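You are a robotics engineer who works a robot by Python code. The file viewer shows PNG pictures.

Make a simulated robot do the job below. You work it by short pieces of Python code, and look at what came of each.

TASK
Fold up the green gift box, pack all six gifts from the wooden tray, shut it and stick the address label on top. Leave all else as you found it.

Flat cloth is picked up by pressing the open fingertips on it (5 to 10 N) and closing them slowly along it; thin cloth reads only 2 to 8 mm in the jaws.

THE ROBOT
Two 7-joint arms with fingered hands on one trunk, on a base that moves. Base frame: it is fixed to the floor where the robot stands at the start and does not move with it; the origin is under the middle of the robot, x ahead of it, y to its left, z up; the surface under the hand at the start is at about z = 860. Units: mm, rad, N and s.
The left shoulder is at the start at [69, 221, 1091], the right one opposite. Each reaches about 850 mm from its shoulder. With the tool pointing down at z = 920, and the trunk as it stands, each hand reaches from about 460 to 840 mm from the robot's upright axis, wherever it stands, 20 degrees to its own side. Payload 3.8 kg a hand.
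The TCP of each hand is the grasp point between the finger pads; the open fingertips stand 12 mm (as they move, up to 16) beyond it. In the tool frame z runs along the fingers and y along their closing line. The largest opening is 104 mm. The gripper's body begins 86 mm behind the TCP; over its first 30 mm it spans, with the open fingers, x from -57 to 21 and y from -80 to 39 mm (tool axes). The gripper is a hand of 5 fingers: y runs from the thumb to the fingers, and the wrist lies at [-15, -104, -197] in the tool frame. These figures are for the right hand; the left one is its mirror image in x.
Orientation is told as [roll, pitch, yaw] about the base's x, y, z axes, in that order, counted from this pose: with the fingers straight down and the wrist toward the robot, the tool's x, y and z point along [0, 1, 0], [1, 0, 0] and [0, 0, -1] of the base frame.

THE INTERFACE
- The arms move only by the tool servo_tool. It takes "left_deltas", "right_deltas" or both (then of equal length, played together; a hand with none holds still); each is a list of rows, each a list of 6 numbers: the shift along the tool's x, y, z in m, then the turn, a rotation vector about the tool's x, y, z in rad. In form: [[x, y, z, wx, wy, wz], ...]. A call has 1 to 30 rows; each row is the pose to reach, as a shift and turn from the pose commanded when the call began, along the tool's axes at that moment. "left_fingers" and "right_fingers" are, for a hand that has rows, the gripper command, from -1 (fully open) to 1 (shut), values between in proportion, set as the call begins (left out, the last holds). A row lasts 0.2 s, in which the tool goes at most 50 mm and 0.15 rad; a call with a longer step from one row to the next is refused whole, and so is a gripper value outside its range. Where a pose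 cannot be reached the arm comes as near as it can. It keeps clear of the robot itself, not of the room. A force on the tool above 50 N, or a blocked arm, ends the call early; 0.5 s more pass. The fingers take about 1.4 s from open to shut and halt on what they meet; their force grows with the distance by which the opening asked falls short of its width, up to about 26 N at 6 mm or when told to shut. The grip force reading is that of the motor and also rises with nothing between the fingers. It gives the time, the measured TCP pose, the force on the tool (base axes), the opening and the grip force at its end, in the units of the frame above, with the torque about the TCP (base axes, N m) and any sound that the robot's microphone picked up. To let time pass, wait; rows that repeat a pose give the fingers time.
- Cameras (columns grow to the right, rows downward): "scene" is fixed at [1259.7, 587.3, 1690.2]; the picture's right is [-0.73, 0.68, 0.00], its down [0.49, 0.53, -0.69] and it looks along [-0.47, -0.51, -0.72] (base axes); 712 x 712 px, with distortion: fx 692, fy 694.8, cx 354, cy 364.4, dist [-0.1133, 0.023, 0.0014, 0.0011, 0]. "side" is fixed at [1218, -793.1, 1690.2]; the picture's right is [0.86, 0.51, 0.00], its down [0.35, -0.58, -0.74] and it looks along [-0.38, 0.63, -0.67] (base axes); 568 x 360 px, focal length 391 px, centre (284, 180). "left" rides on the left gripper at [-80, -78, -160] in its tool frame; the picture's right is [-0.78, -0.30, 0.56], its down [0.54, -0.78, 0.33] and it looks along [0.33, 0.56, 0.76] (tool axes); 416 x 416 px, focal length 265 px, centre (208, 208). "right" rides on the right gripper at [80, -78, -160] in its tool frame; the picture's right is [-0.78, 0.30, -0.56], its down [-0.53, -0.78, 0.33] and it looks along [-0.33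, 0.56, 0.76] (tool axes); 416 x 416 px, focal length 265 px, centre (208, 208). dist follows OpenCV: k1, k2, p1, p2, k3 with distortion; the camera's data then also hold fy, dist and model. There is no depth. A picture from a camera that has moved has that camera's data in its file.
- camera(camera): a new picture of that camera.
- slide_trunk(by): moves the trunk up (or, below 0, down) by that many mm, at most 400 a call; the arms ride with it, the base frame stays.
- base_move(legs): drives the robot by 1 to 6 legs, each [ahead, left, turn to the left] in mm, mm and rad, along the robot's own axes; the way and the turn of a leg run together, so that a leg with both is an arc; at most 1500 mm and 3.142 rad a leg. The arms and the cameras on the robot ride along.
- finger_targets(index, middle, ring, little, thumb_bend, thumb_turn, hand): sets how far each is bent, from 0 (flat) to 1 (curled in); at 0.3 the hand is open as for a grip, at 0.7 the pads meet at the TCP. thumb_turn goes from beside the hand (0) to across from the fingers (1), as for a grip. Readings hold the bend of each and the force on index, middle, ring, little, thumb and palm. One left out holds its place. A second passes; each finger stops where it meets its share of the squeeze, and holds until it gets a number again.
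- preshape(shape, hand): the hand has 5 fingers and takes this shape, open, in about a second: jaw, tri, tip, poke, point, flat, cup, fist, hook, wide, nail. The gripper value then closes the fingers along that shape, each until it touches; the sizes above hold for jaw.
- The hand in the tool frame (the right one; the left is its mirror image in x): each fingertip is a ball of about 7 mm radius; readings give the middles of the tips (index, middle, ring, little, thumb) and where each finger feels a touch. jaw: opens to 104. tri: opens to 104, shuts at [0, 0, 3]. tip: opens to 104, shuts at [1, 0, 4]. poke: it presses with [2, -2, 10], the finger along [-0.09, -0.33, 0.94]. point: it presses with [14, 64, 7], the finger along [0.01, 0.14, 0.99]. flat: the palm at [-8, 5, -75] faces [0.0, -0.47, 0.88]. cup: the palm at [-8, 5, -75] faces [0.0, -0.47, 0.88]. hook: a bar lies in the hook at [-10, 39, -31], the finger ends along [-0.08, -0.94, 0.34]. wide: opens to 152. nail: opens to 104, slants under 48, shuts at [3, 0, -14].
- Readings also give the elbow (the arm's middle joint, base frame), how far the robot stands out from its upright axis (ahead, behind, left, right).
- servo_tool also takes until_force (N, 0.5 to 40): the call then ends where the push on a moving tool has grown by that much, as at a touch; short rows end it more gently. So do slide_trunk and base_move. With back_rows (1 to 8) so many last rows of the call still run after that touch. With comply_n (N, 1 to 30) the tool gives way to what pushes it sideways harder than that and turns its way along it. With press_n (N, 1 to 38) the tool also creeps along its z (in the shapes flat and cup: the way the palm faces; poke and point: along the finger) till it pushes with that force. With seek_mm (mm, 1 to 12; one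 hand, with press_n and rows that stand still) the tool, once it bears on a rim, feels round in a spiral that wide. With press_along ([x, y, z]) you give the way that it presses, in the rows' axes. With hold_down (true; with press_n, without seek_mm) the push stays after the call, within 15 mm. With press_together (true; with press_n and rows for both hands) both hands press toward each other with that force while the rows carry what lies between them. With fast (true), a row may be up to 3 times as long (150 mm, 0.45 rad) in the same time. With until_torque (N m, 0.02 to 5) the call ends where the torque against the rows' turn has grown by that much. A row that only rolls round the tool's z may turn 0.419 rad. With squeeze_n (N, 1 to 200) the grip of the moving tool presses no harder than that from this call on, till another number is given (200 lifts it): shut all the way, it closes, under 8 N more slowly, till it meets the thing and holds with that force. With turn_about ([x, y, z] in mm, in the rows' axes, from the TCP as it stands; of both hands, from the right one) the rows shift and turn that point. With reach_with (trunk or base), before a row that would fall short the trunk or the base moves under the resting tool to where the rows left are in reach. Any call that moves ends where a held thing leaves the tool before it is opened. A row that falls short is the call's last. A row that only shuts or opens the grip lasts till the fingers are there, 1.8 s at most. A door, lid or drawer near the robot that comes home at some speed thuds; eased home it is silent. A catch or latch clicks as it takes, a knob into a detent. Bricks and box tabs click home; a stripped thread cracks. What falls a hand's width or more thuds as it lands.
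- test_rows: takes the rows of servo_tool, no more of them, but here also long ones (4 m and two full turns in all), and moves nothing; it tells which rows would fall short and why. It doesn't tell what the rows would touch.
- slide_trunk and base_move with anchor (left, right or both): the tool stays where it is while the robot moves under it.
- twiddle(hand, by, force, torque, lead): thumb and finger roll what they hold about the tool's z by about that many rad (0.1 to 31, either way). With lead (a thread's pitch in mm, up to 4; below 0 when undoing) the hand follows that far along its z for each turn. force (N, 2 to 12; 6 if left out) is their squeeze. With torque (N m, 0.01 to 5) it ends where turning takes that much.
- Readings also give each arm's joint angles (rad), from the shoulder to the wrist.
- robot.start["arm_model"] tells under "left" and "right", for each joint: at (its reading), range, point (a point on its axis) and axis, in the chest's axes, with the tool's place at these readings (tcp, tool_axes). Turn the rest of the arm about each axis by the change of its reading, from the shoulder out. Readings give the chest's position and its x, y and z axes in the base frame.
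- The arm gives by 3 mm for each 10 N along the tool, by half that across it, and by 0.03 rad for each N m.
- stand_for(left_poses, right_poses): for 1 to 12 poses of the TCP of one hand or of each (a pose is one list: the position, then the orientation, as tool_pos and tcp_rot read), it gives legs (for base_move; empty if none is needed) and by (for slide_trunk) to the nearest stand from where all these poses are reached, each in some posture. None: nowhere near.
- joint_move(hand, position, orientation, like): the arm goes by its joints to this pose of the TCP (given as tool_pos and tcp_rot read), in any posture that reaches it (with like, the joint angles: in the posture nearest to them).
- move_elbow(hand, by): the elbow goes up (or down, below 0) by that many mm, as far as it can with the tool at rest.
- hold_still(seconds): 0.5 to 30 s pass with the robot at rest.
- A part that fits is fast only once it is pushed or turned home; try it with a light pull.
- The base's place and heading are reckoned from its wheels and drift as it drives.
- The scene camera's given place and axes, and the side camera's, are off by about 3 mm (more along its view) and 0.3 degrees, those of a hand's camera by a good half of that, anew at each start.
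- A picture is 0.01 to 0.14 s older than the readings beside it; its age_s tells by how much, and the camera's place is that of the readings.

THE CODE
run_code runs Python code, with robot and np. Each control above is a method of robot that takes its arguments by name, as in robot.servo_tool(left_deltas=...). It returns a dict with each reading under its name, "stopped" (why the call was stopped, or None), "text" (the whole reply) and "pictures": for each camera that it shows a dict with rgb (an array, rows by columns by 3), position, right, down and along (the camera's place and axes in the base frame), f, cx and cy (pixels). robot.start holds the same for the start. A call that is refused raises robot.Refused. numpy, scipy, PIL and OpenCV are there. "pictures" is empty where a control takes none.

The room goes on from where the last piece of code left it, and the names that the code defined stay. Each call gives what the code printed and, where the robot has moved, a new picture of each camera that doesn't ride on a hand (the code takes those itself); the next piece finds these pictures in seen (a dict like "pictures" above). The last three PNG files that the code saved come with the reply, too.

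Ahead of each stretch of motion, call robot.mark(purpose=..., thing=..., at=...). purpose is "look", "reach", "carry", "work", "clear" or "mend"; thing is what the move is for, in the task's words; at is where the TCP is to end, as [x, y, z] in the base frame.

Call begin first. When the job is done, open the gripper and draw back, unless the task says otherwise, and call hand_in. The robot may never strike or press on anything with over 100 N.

Request:
begin()

```text
The code runs in /workdir/runs/start0.
t: 0.0
left_tool_pos: [431.1, 412.4, 1084.7]
left_tcp_rot: [-0.001, 0.001, 0.001]
left_ft_force: [0.7, -1.2, -0.3]
left_ft_torque: [0.0, 0.02, 0.0]
left_grip_width: 103.6
left_grip_force: 0.0
left_shape: jaw
left_bend: [0.3, 0.3, 0.3, 0.3, 0.3, 0.97]
left_finger forces: [0.1, 0.1, 0.0, 0.0, 0.1, 0.0]
left_fingertips: [[-5.6, 57.7, 3.6], [11.2, 58.9, 4.0], [28.5, 60.4, -0.3], [42.4, 57.3, -19.3], [-0.3, -59.2, 1.4]]
left_joint angles: [0.522, 1.335, 0.452, 2.019, 1.415, -1.766, 0.342]
left_elbow: [112.0, 507.6, 1047.6]
right_tool_pos: [523.6, -63.9, 1060.7]
right_tcp_rot: [0.0, 0.0, 0.002]
right_ft_force: [-0.2, -0.1, -0.6]
right_ft_torque: [0.03, -0.02, 0.02]
right_grip_width: 103.8
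right_grip_force: 0.1
right_shape: jaw
right_bend: [0.3, 0.3, 0.3, 0.3, 0.3, 0.97]
right_finger forces: [0.0, 0.0, 0.0, 0.1, 0.0, 0.0]
right_fingertips: [[5.6, 57.5, 3.0], [-11.0, 58.7, 4.3], [-28.2, 58.8, 0.0], [-42.5, 56.6, -18.5], [-0.3, -59.2, 1.5]]
right_joint angles: [1.796, 0.579, -1.094, 1.887, -2.042, 1.805, -2.019]
right_elbow: [326.3, -358.8, 1109.8]
trunk travel left (down, up): [-175.0, 281.0]
robot x, y, heading: [5.4, 0.5, -0.003]
stands out: [600.0, 316.0, 577.0, 431.0]
chest position: [29.9, 0.1, 1098.8]
chest axes: [[0.9785, 0.0, -0.2062], [0.0, 1.0, -0.0001], [0.2062, 0.0001, 0.9785]]
at 0 s; pictures: scene, side
```

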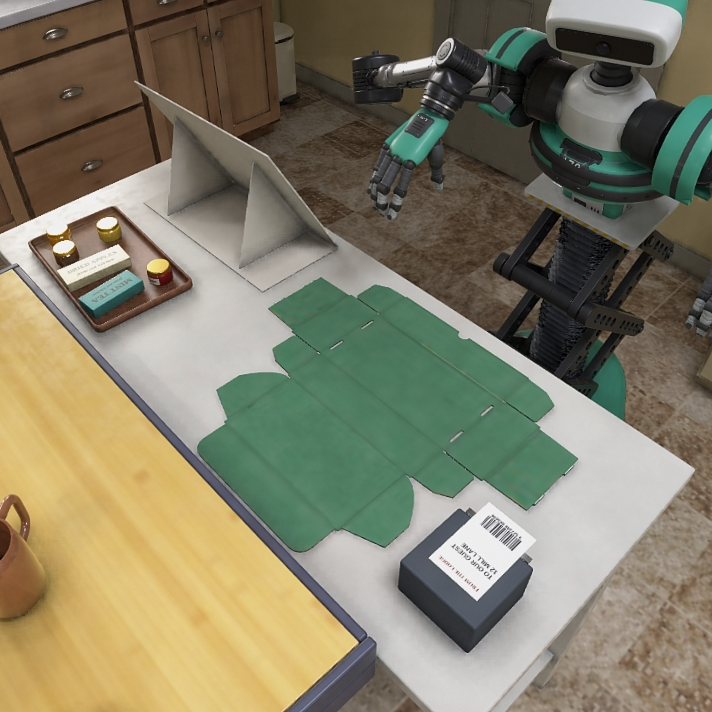

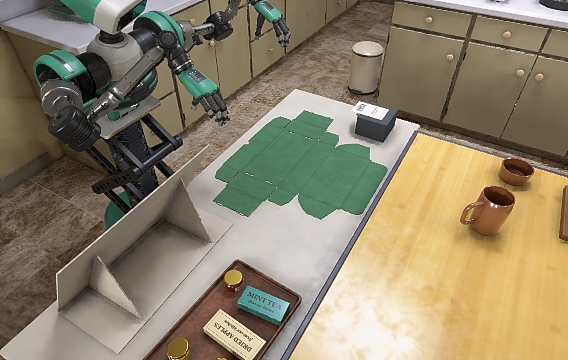

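```python
import cv2, os, json
from PIL import Image
print(os.getcwd())
print(robot.start.keys())
for k,v in robot.start['pictures'].items():
    print(k,{a:(b if a!='rgb' else b.shape) for a,b in v.items()})
print(robot.start['arm_model'])
def save(img,name,scale=1,box=None):
    if box is not None:
        img=img[box[1]:box[3],box[0]:box[2]]
    im=cv2.resize(img,None,fx=scale,fy=scale,interpolation=cv2.INTER_CUBIC)
    Image.fromarray(im).save(name)
sc=robot.start['pictures']['scene']; sd=robot.start['pictures']['side']
save(sc['rgb'],'a.png',3,(180,260,600,580))
save(sd['rgb'],'b.png',5,(190,80,420,240))
for c in ['left','right']:
    r=robot.camera(camera=c)
    globals()['p_'+c]=r['pictures'][c]
save(np.hstack([p_left['rgb'],p_right['rgb']]),'c.png',2)
```

```text
/workdir/runs/start0
dict_keys(['stopped', 'text', 't', 'left_tool_pos', 'left_tcp_rot', 'left_ft_force', 'left_ft_torque', 'left_grip_width', 'left_grip_force', 'left_shape', 'left_bend', 'left_finger forces', 'left_fingertips', 'left_joint angles', 'left_elbow', 'right_tool_pos', 'right_tcp_rot', 'right_ft_force', 'right_ft_torque', 'right_grip_width', 'right_grip_force', 'right_shape', 'right_bend', 'right_finger forces', 'right_fingertips', 'right_joint angles', 'right_elbow', 'trunk travel left (down, up)', 'robot x, y, heading', 'stands out', 'chest position', 'chest axes', 'pictures', 'arm_model'])
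scene {'position': array([1259.7,  587.3, 1690.2]), 'right': array([-0.7324,  0.6809,  0.    ]), 'down': array([ 0.4919,  0.5292, -0.6914]), 'along': array([-0.4707, -0.5064, -0.7225]), 'f': 692.0, 'cx': 354.0, 'cy': 364.4, 'fy': 694.8, 'dist': array([-0.1133,  0.023 ,  0.0014,  0.0011,  0.    ]), 'model': 'radial', 'age_s': 0.072, 'rgb': (712, 712, 3)}
right {'position': array([ 445.9,   15.7, 1221.9]), 'right': array([ 0.2971, -0.7754,  0.5572]), 'down': array([-0.7764, -0.5359, -0.3318]), 'along': array([ 0.5559, -0.334 , -0.7612]), 'f': 264.9, 'cx': 208.0, 'cy': 208.0, 'age_s': 0.043, 'rgb': (416, 416, 3)}
left {'position': array([ 352.5,  333.8, 1245.1]), 'right': array([-0.2972, -0.7755, -0.5569]), 'down': array([-0.7769,  0.5356, -0.3311]), 'along': array([ 0.5551,  0.3343, -0.7617]), 'f': 264.9, 'cx': 208.0, 'cy': 208.0, 'age_s': 0.023, 'rgb': (416, 416, 3)}
side {'position': array([1218. , -793.1, 1690.2]), 'right': array([0.8577, 0.5141, 0.    ]), 'down': array([ 0.3464, -0.5781, -0.7388]), 'along': array([-0.3798,  0.6337, -0.6739]), 'f': 391.1, 'cx': 284.0, 'cy': 180.0, 'age_s': 0.101, 'rgb': (360, 568, 3)}
{'left': {'at': [0.52273, 1.33518, 0.45221, 2.01882, 1.41581, -1.7668, 0.34208], 'range': [[-1.15192, 2.96706], [-0.40143, 2.56563], [-2.56563, 2.56563], [0.03491, 2.51327], [-2.86234, 2.86234], [-2.00713, 2.00713], [-3.00197, 3.00197]], 'point': [[39.7, 152.0, 0.2], [39.7, 221.0, 0.2], [49.9, 306.2, -17.5], [90.5, 508.0, -34.6], [149.2, 500.6, 57.0], [251.9, 427.2, 240.8], [293.3, 427.2, 204.6]], 'axis': [[0.0, -1.0, -0.0001], [0.8663, 0.0, 0.4994], [-0.1166, -0.9724, 0.2021], [0.8154, -0.2099, -0.5395], [-0.4606, 0.3294, -0.8243], [-0.2207, -0.9419, -0.2531], [-0.7536, -0.0001, 0.6574]], 'slides': [False, False, False, False, False, False, False], 'tcp':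 [394.8, 412.2, 69.3], 'tool_axes': [[0.0001, 1.0, 0.0003], [0.9785, -0.0002, 0.2062], [0.2062, 0.0003, -0.9785]]}, 'right': {'at': [1.79507, 0.57997, -1.09485, 1.886, -2.04221, 1.80537, -2.01865], 'range': [[-1.15192, 2.96706], [-0.40143, 2.56563], [-2.56563, 2.56563], [0.03491, 2.51327], [-2.86234, 2.86234], [-2.00713, 2.00713], [-3.00197, 3.00197]], 'point': [[39.7, -152.2, 0.2], [39.7, -221.2, 0.2], [111.1, -269.2, 16.5], [288.8, -359.3, 71.0], [325.8, -275.8, 130.7], [348.5, -80.3, 235.5], [390.0, -80.3, 199.4]], 'axis': [[0.0, -1.0, -0.0001], [0.2227, 0.0001, -0.9749], [0.8154, -0.5481, 0.1862], [-0.4428, -0.3834, 0.8105], [0.1017, 0.8767, 0.4702], [-0.5926, 0.433, -0.6792], [0.7536, 0.0001, -0.6574]], 'slides': [False, False, False, False, False, False, False], 'tcp': [491.4, -65.3, 64.1], 'tool_axes': [[-0.0001, 1.0, 0.0], [0.9785, 0.0001, 0.2062], [0.2062, 0.0001, -0.9785]]}}
at 0 s; pictures: a.png, b.png, c.png
```

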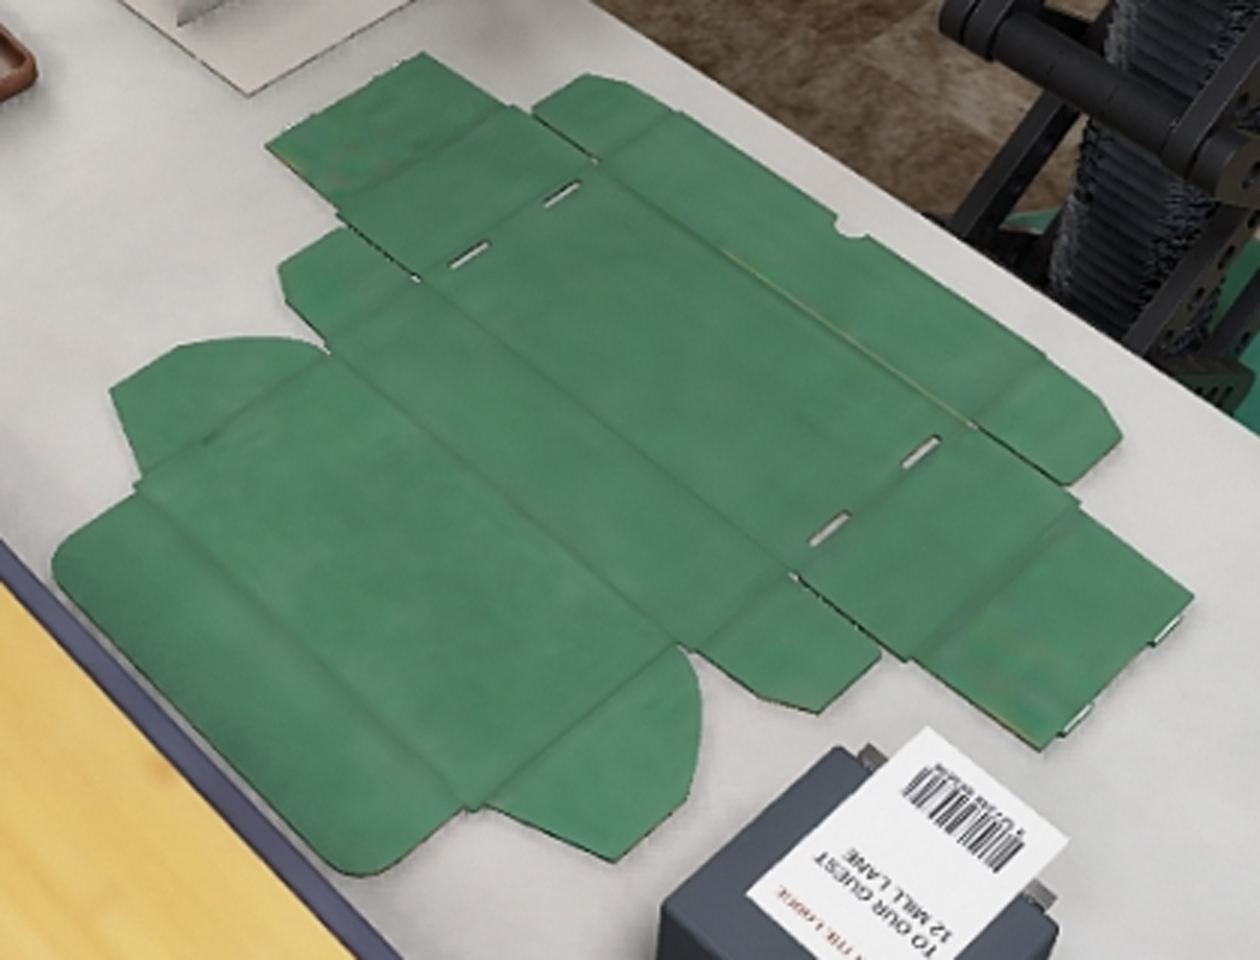

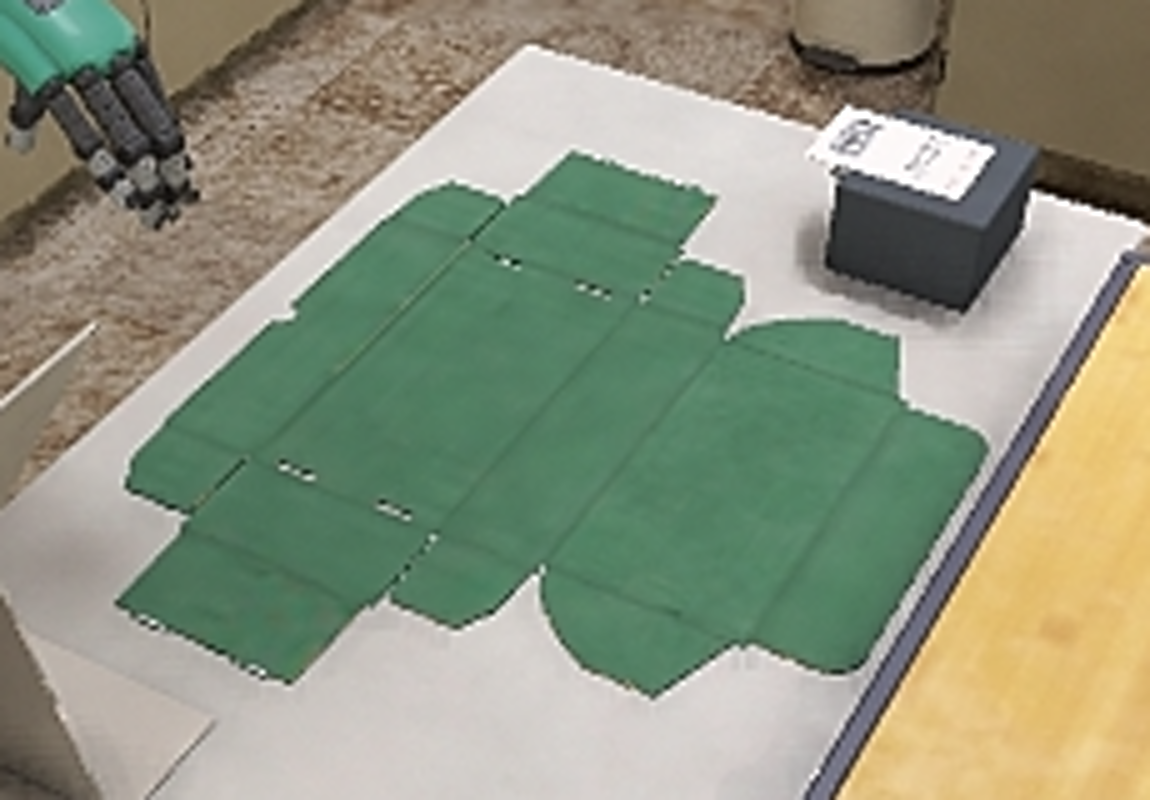

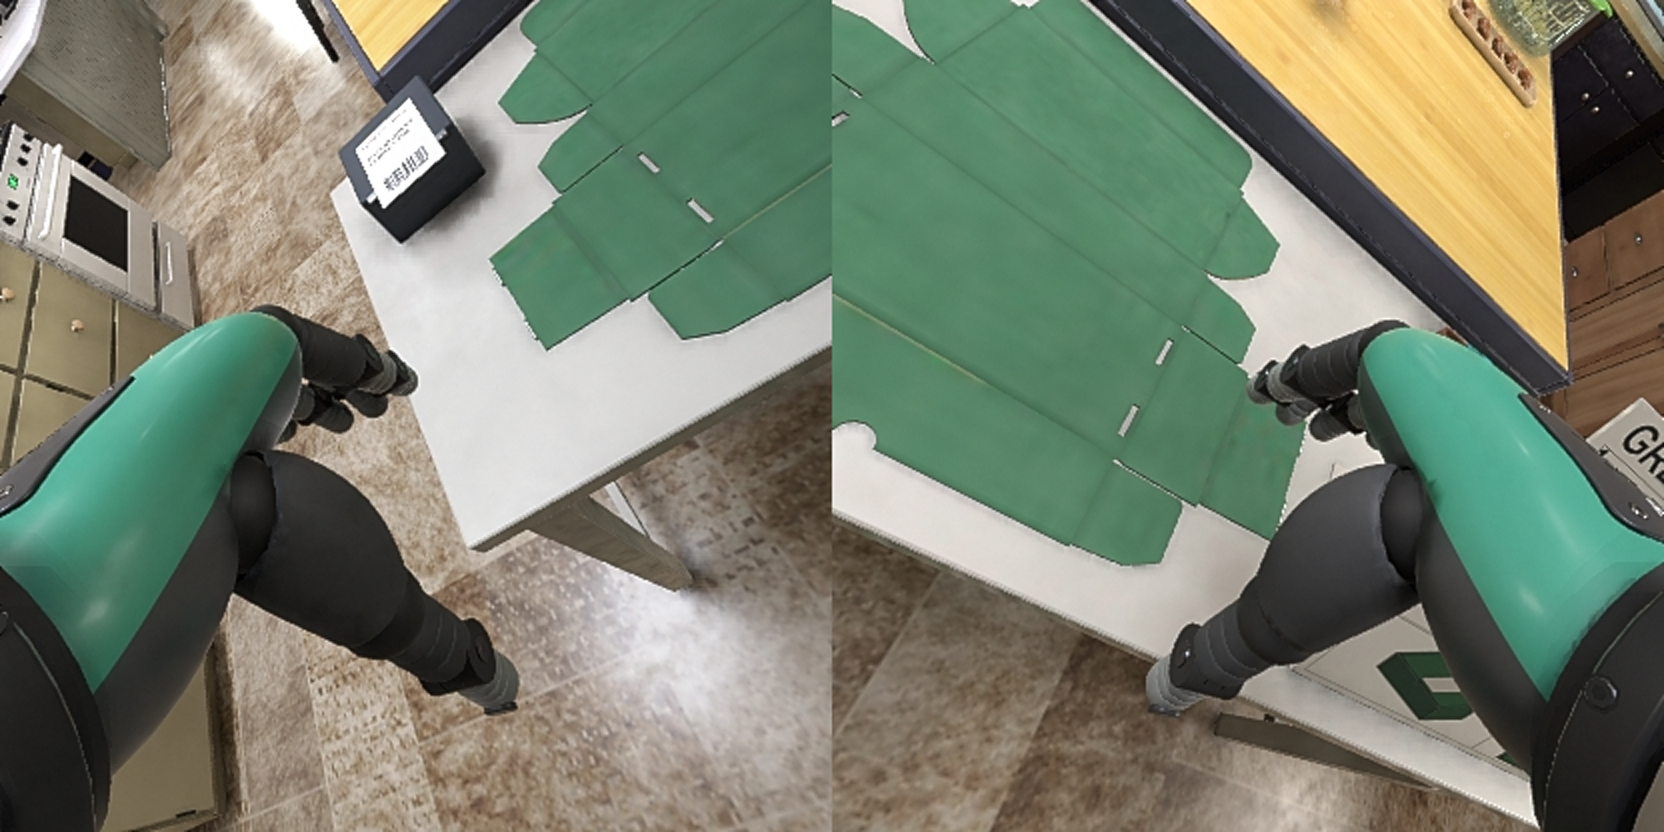

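```python
def proj(p,P):
    P=np.atleast_2d(np.asarray(P,float))
    d=P-np.asarray(p['position'])
    x=d@np.asarray(p['right']);y=d@np.asarray(p['down']);z=d@np.asarray(p['along'])
    z=np.where(z>1,z,np.nan)
    x=x/z;y=y/z
    if 'dist' in p and p['dist'] is not None:
        k1,k2,p1,p2,k3=p['dist'];r2=x*x+y*y
        s=1+k1*r2+k2*r2*r2+k3*r2**3
        x,y=x*s+2*p1*x*y+p2*(r2+2*x*x), y*s+p1*(r2+2*y*y)+2*p2*x*y
    return np.stack([p['f']*x+p['cx'],p.get('fy',p['f'])*y+p['cy']],-1)
def ray(p,uv):
    u,v=uv
    if 'dist' in p and p['dist'] is not None:
        K=np.array([[p['f'],0,p['cx']],[0,p.get('fy',p['f']),p['cy']],[0,0,1.]])
        x,y=cv2.undistortPoints(np.array([[[u,v]]],float),K,np.array(p['dist'],float))[0,0]
    else:
        x=(u-p['cx'])/p['f'];y=(v-p['cy'])/p['f']
    d=x*np.asarray(p['right'])+y*np.asarray(p['down'])+np.asarray(p['along'])
    return np.asarray(p['position'],float),d/np.linalg.norm(d)
def onz(p,uv,z):
    o,d=ray(p,uv);return o+d*(z-o[2])/d[2]
def tri(*pairs):
    A=np.zeros((3,3));b=np.zeros(3);rs=[]
    for p,uv in pairs:
        o,d=ray(p,uv);M=np.eye(3)-np.outer(d,d);A+=M;b+=M@o;rs.append((o,M))
    X=np.linalg.solve(A,b)
    return X.round(1),[round(float(np.linalg.norm(M@(X-o))),1) for o,M in rs]
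def ortho(p,z,xr=(400,950),yr=(-250,420),s=2,grid=50):
    # image: up = +x, left = +y
    xs=np.arange(xr[1],xr[0],-1/s);ys=np.arange(yr[1],yr[0],-1/s)
    X,Y=np.meshgrid(xs,ys,indexing='ij')
    uv=proj(p,np.stack([X.ravel(),Y.ravel(),np.full(X.size,z)],-1)).reshape(X.shape+(2,)).astype(np.float32)
    uv=np.nan_to_num(uv,nan=-10)
    im=cv2.remap(p['rgb'],uv[...,0],uv[...,1],cv2.INTER_CUBIC)
    im=np.ascontiguousarray(im)
    if grid:
        for x in range(int(np.ceil(xr[0]/grid)*grid),xr[1],grid):
            r=int((xr[1]-x)*s);cv2.line(im,(0,r),(14,r),(255,0,0),1);cv2.putText(im,str(x),(16,r+4),0,0.45,(255,0,0),1)
            for y in range(int(np.ceil(yr[0]/grid)*grid),yr[1],grid):
                c=int((yr[1]-y)*s);cv2.drawMarker(im,(c,r),(255,0,0),cv2.MARKER_CROSS,5,1)
        for y in range(int(np.ceil(yr[0]/grid)*grid),yr[1],grid):
            c=int((yr[1]-y)*s);cv2.putText(im,str(y),(c-14,14),0,0.45,(255,0,0),1)
    return im
# triangulate some corners
def A(u,v): return (180+(u+.5)/3-.5,260+(v+.5)/3-.5)
def B(u,v): return (190+(u+.5)/5-.5,80+(v+.5)/5-.5)
def Rr(u,v): return ((u-832+.5)/2-.5,(v+.5)/2-.5)
def L(u,v): return ((u+.5)/2-.5,(v+.5)/2-.5)
print(tri((sc,A(920,452)),(sd,B(507,262)),(p_left,L(700,211))))
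print(tri((sc,A(829,528)),(sd,B(593,290)),(p_left,L(648,162))))
print(tri((sc,A(562,194)),(sd,B(296,470)),(p_right,Rr(1129,420))))
print(tri((sc,A(469,255)),(sd,B(393,510)),(p_right,Rr(1165,351))))
print(tri((sc,A(1193,597)),(sd,B(574,151)),(p_left,L(547,349))))
print(tri((sc,A(614,861)),(sd,B(899,337)),(p_left,L(498,102))))
print(tri((sc,A(110,390)),(sd,B(654,697)),(p_right,Rr(1279,245))))
save(ortho(sc,860),'a.png');save(ortho(p_right,860),'b.png');save(ortho(p_left,860),'c.png')
```

```text
(array([638.6, 218.7, 863.5]), [2.6, 2.3, 3.1])
(array([710.6, 219.1, 864.8]), [2.7, 0.9, 2.9])
(array([639.9, -48.2, 864.3]), [1.5, 0.6, 1.5])
(array([713.2, -47.6, 864. ]), [1.4, 0.6, 1.2])
(array([611.3, 371. , 864.4]), [2.9, 1.6, 3.9])
(array([919.1, 277.2, 865.1]), [3.0, 1.1, 3.5])
(array([ 922.4, -102.4,  862.7]), [1.6, 1.7, 0.5])
at 0 s; pictures: a.png, b.png, c.png
```

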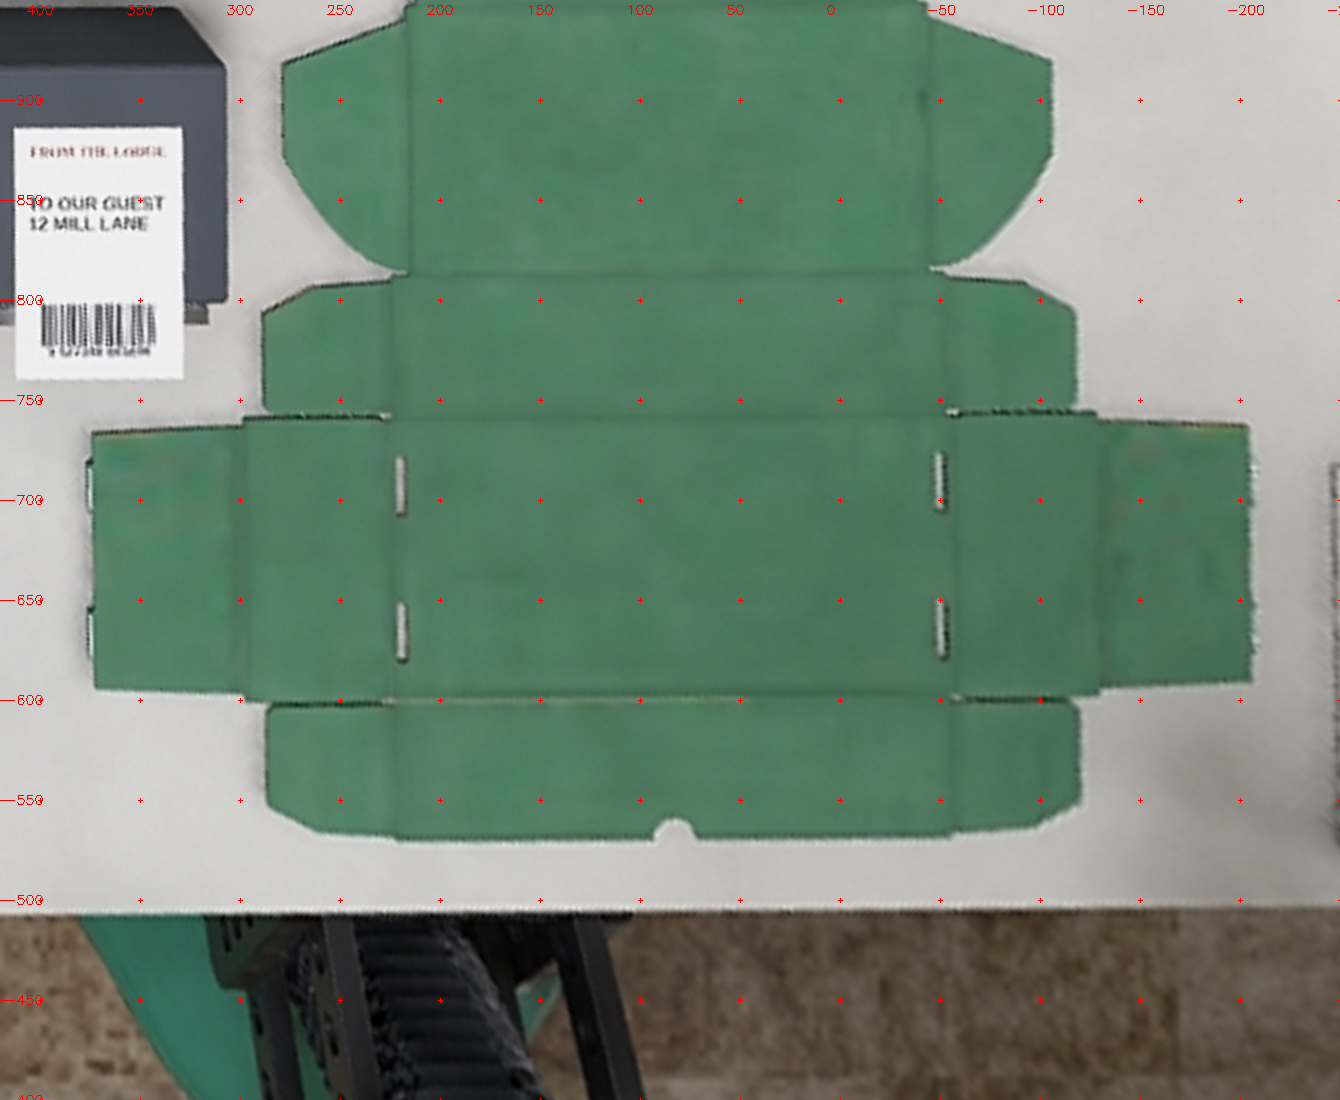

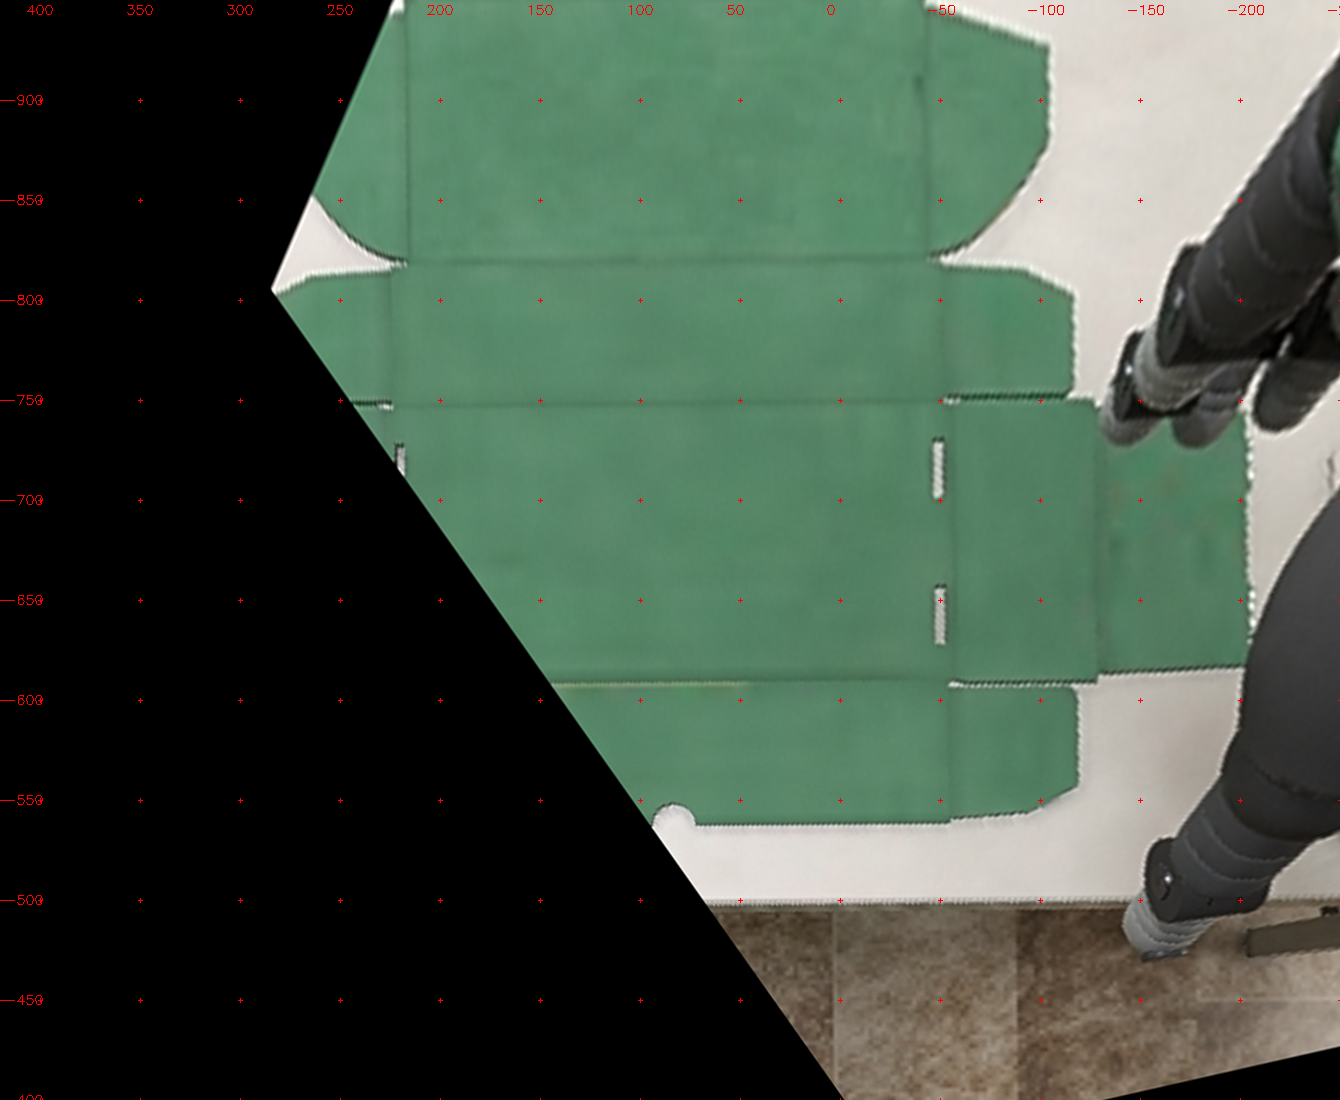

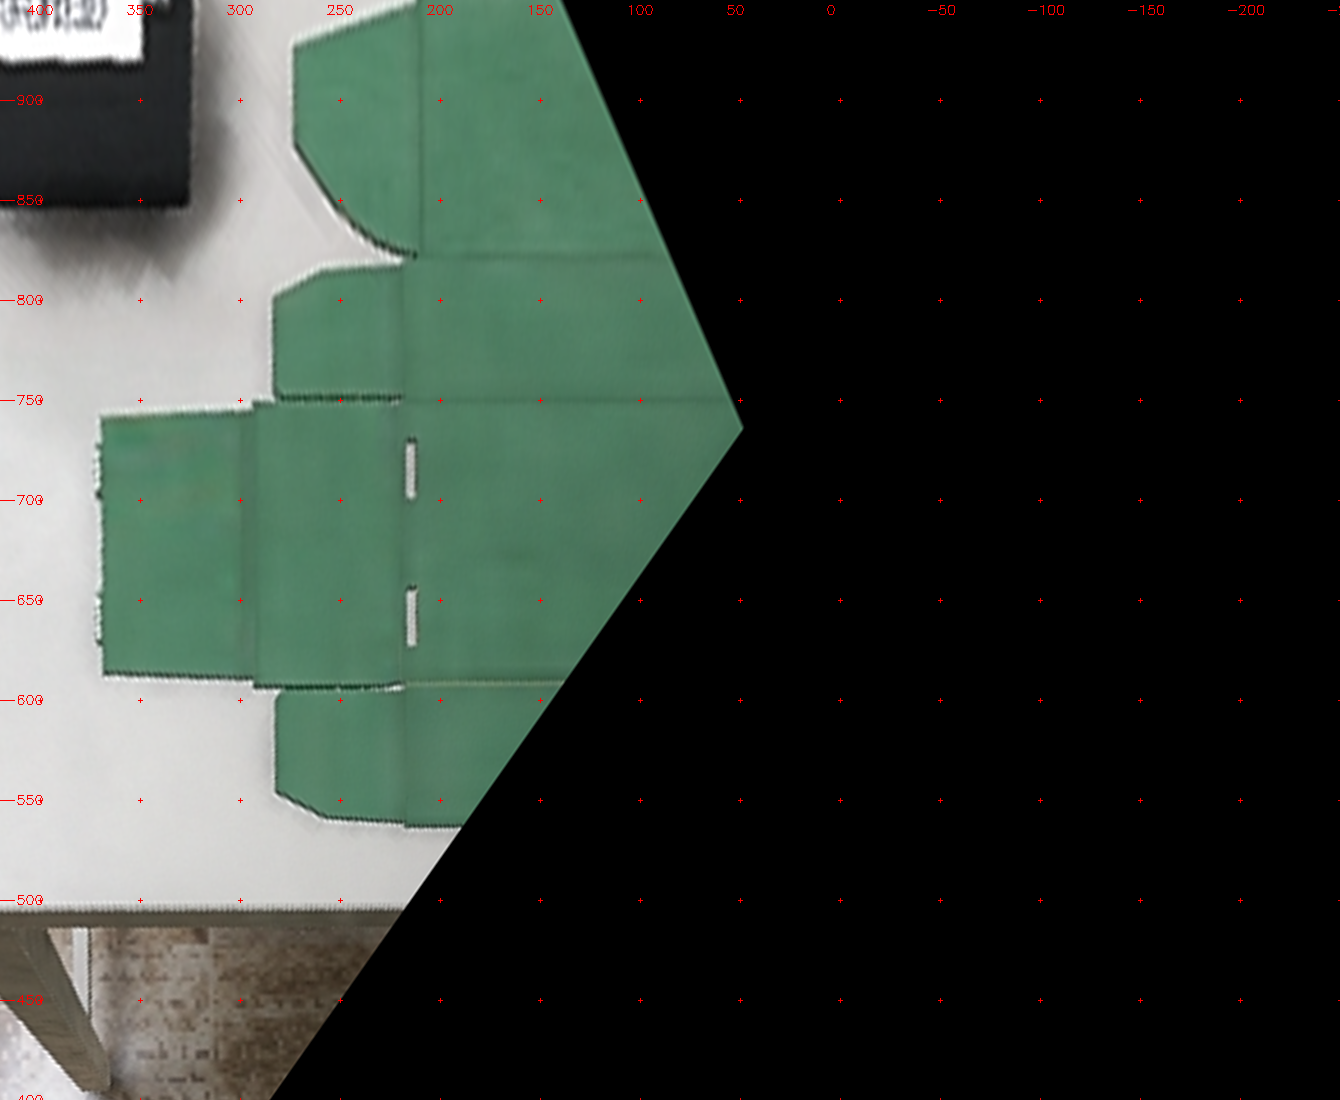

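```python
save(ortho(sc,863,xr=(430,1100),yr=(-720,540),s=1.2),'a.png')
save(sc['rgb'],'b.png',6,(10,190,210,345))
save(sd['rgb'],'c.png',6,(130,240,320,360))
```

```text
at 0 s; pictures: a.png, b.png, c.png
```

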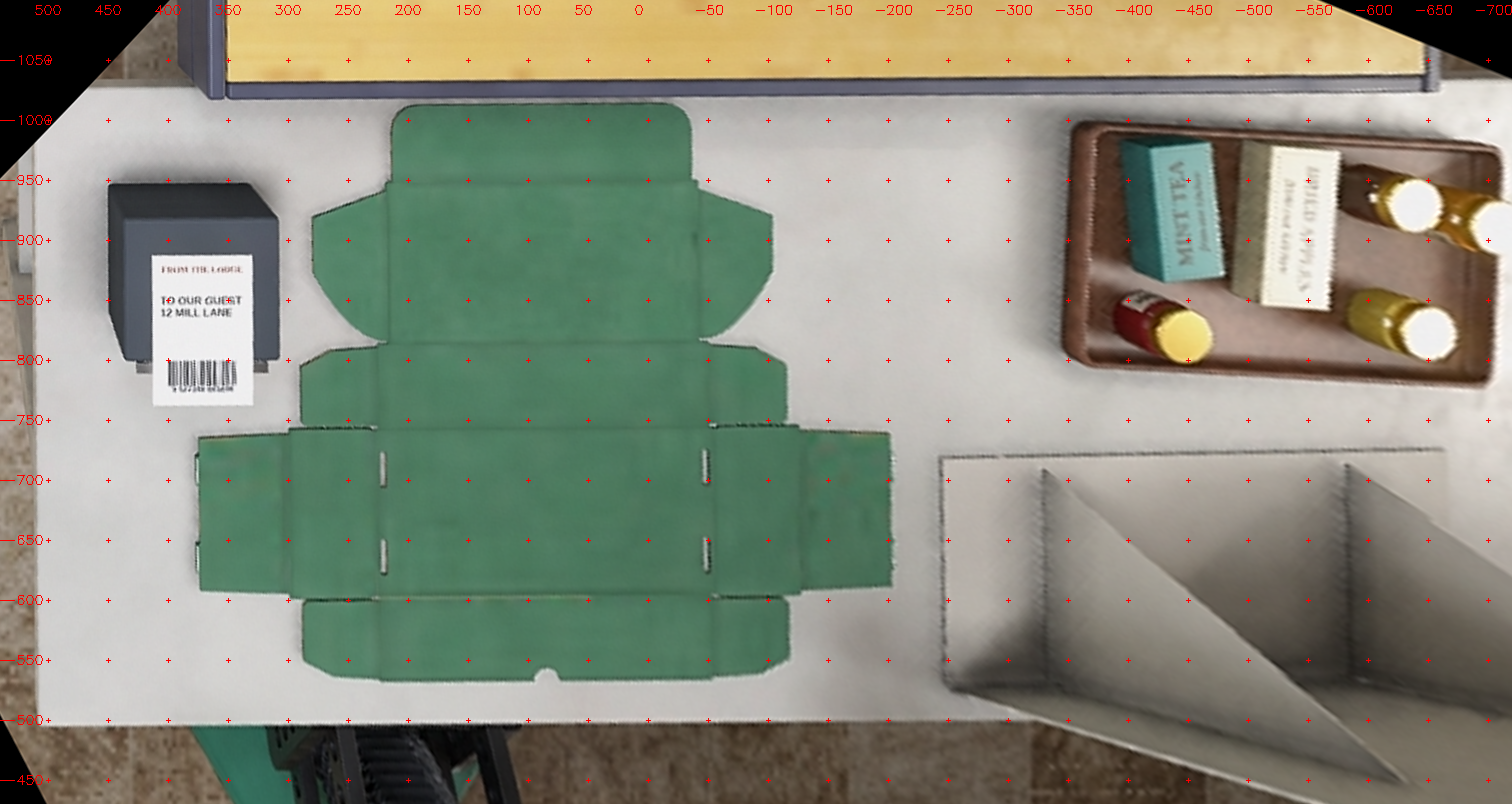

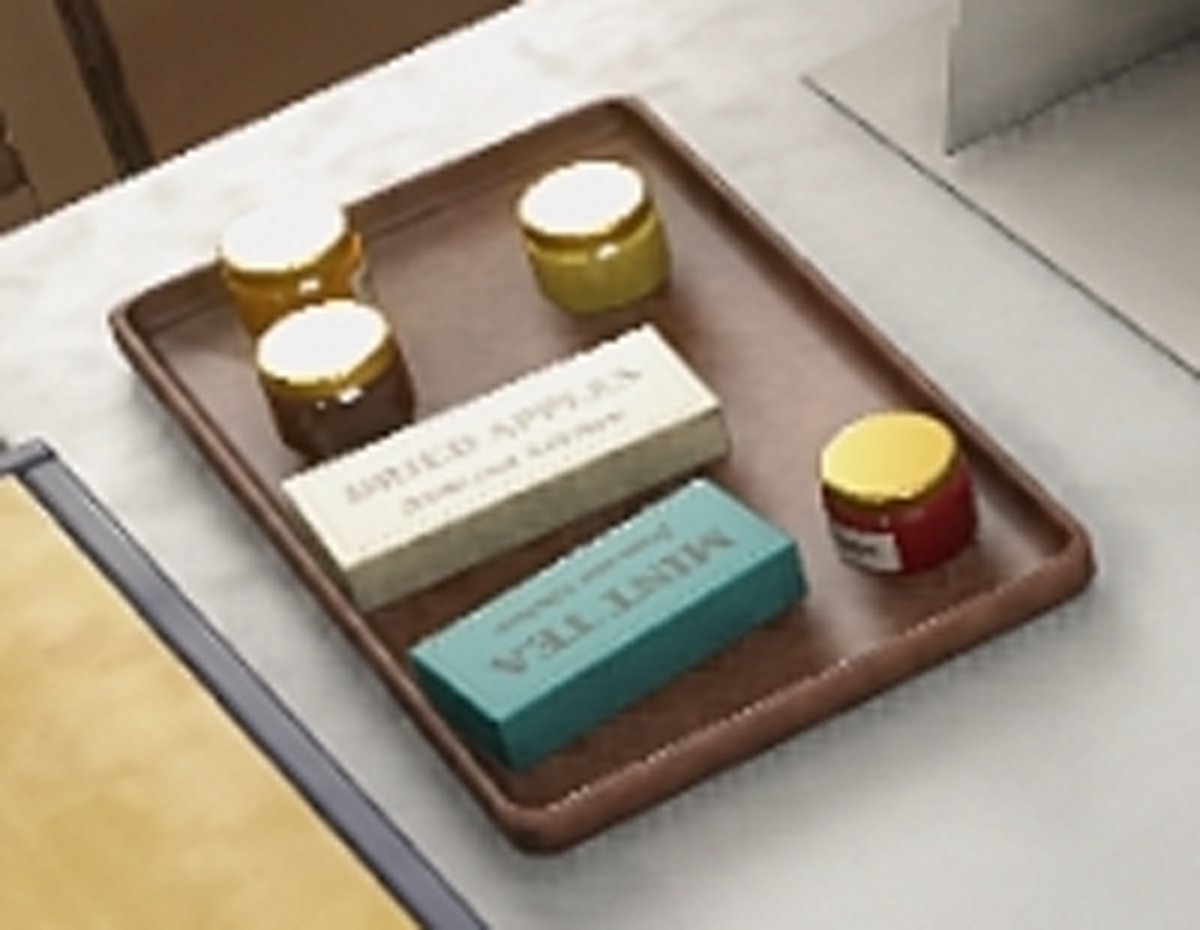

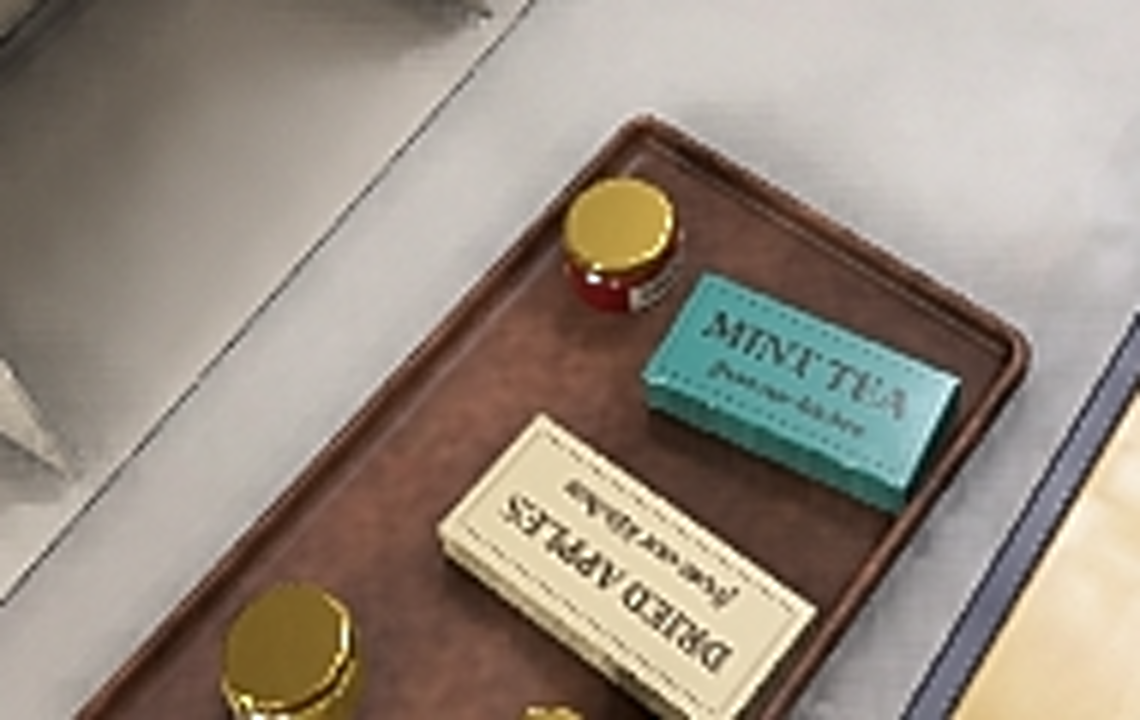

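```python
a=p_right['rgb']
im=np.hstack([cv2.resize(a[150:250,195:295],None,fx=7,fy=7,interpolation=cv2.INTER_CUBIC),cv2.resize(a[280:380,140:240],None,fx=7,fy=7,interpolation=cv2.INTER_CUBIC)])
im=(255*(im/255.)**0.6).astype(np.uint8)
save(im,'a.png')
save(a,'b.png',5,(210,180,416,416))
im=np.hstack([cv2.resize(sc['rgb'][110:230,350:470],None,fx=6,fy=6,interpolation=cv2.INTER_CUBIC),cv2.resize(sd['rgb'][55:135,160:240],None,fx=9,fy=9,interpolation=cv2.INTER_CUBIC)])
save((255*(im/255.)**0.7).astype(np.uint8),'c.png')
print(robot.start['text'])
print([m for m in dir(robot) if not m.startswith('_')])
```

```text
t: 0.0
left_tool_pos: [431.1, 412.4, 1084.7]
left_tcp_rot: [-0.001, 0.001, 0.001]
left_ft_force: [0.7, -1.2, -0.3]
left_ft_torque: [0.0, 0.02, 0.0]
left_grip_width: 103.6
left_grip_force: 0.0
left_shape: jaw
left_bend: [0.3, 0.3, 0.3, 0.3, 0.3, 0.97]
left_finger forces: [0.1, 0.1, 0.0, 0.0, 0.1, 0.0]
left_fingertips: [[-5.6, 57.7, 3.6], [11.2, 58.9, 4.0], [28.5, 60.4, -0.3], [42.4, 57.3, -19.3], [-0.3, -59.2, 1.4]]
left_joint angles: [0.522, 1.335, 0.452, 2.019, 1.415, -1.766, 0.342]
left_elbow: [112.0, 507.6, 1047.6]
right_tool_pos: [523.6, -63.9, 1060.7]
right_tcp_rot: [0.0, 0.0, 0.002]
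right_ft_force: [-0.2, -0.1, -0.6]
right_ft_torque: [0.03, -0.02, 0.02]
right_grip_width: 103.8
right_grip_force: 0.1
right_shape: jaw
right_bend: [0.3, 0.3, 0.3, 0.3, 0.3, 0.97]
right_finger forces: [0.0, 0.0, 0.0, 0.1, 0.0, 0.0]
right_fingertips: [[5.6, 57.5, 3.0], [-11.0, 58.7, 4.3], [-28.2, 58.8, 0.0], [-42.5, 56.6, -18.5], [-0.3, -59.2, 1.5]]
right_joint angles: [1.796, 0.579, -1.094, 1.887, -2.042, 1.805, -2.019]
right_elbow: [326.3, -358.8, 1109.8]
trunk travel left (down, up): [-175.0, 281.0]
robot x, y, heading: [5.4, 0.5, -0.003]
stands out: [600.0, 316.0, 577.0, 431.0]
chest position: [29.9, 0.1, 1098.8]
chest axes: [[0.9785, 0.0, -0.2062], [0.0, 1.0, -0.0001], [0.2062, 0.0001, 0.9785]]
['Refused', 'start']
at 0 s; pictures: a.png, b.png, c.png
```

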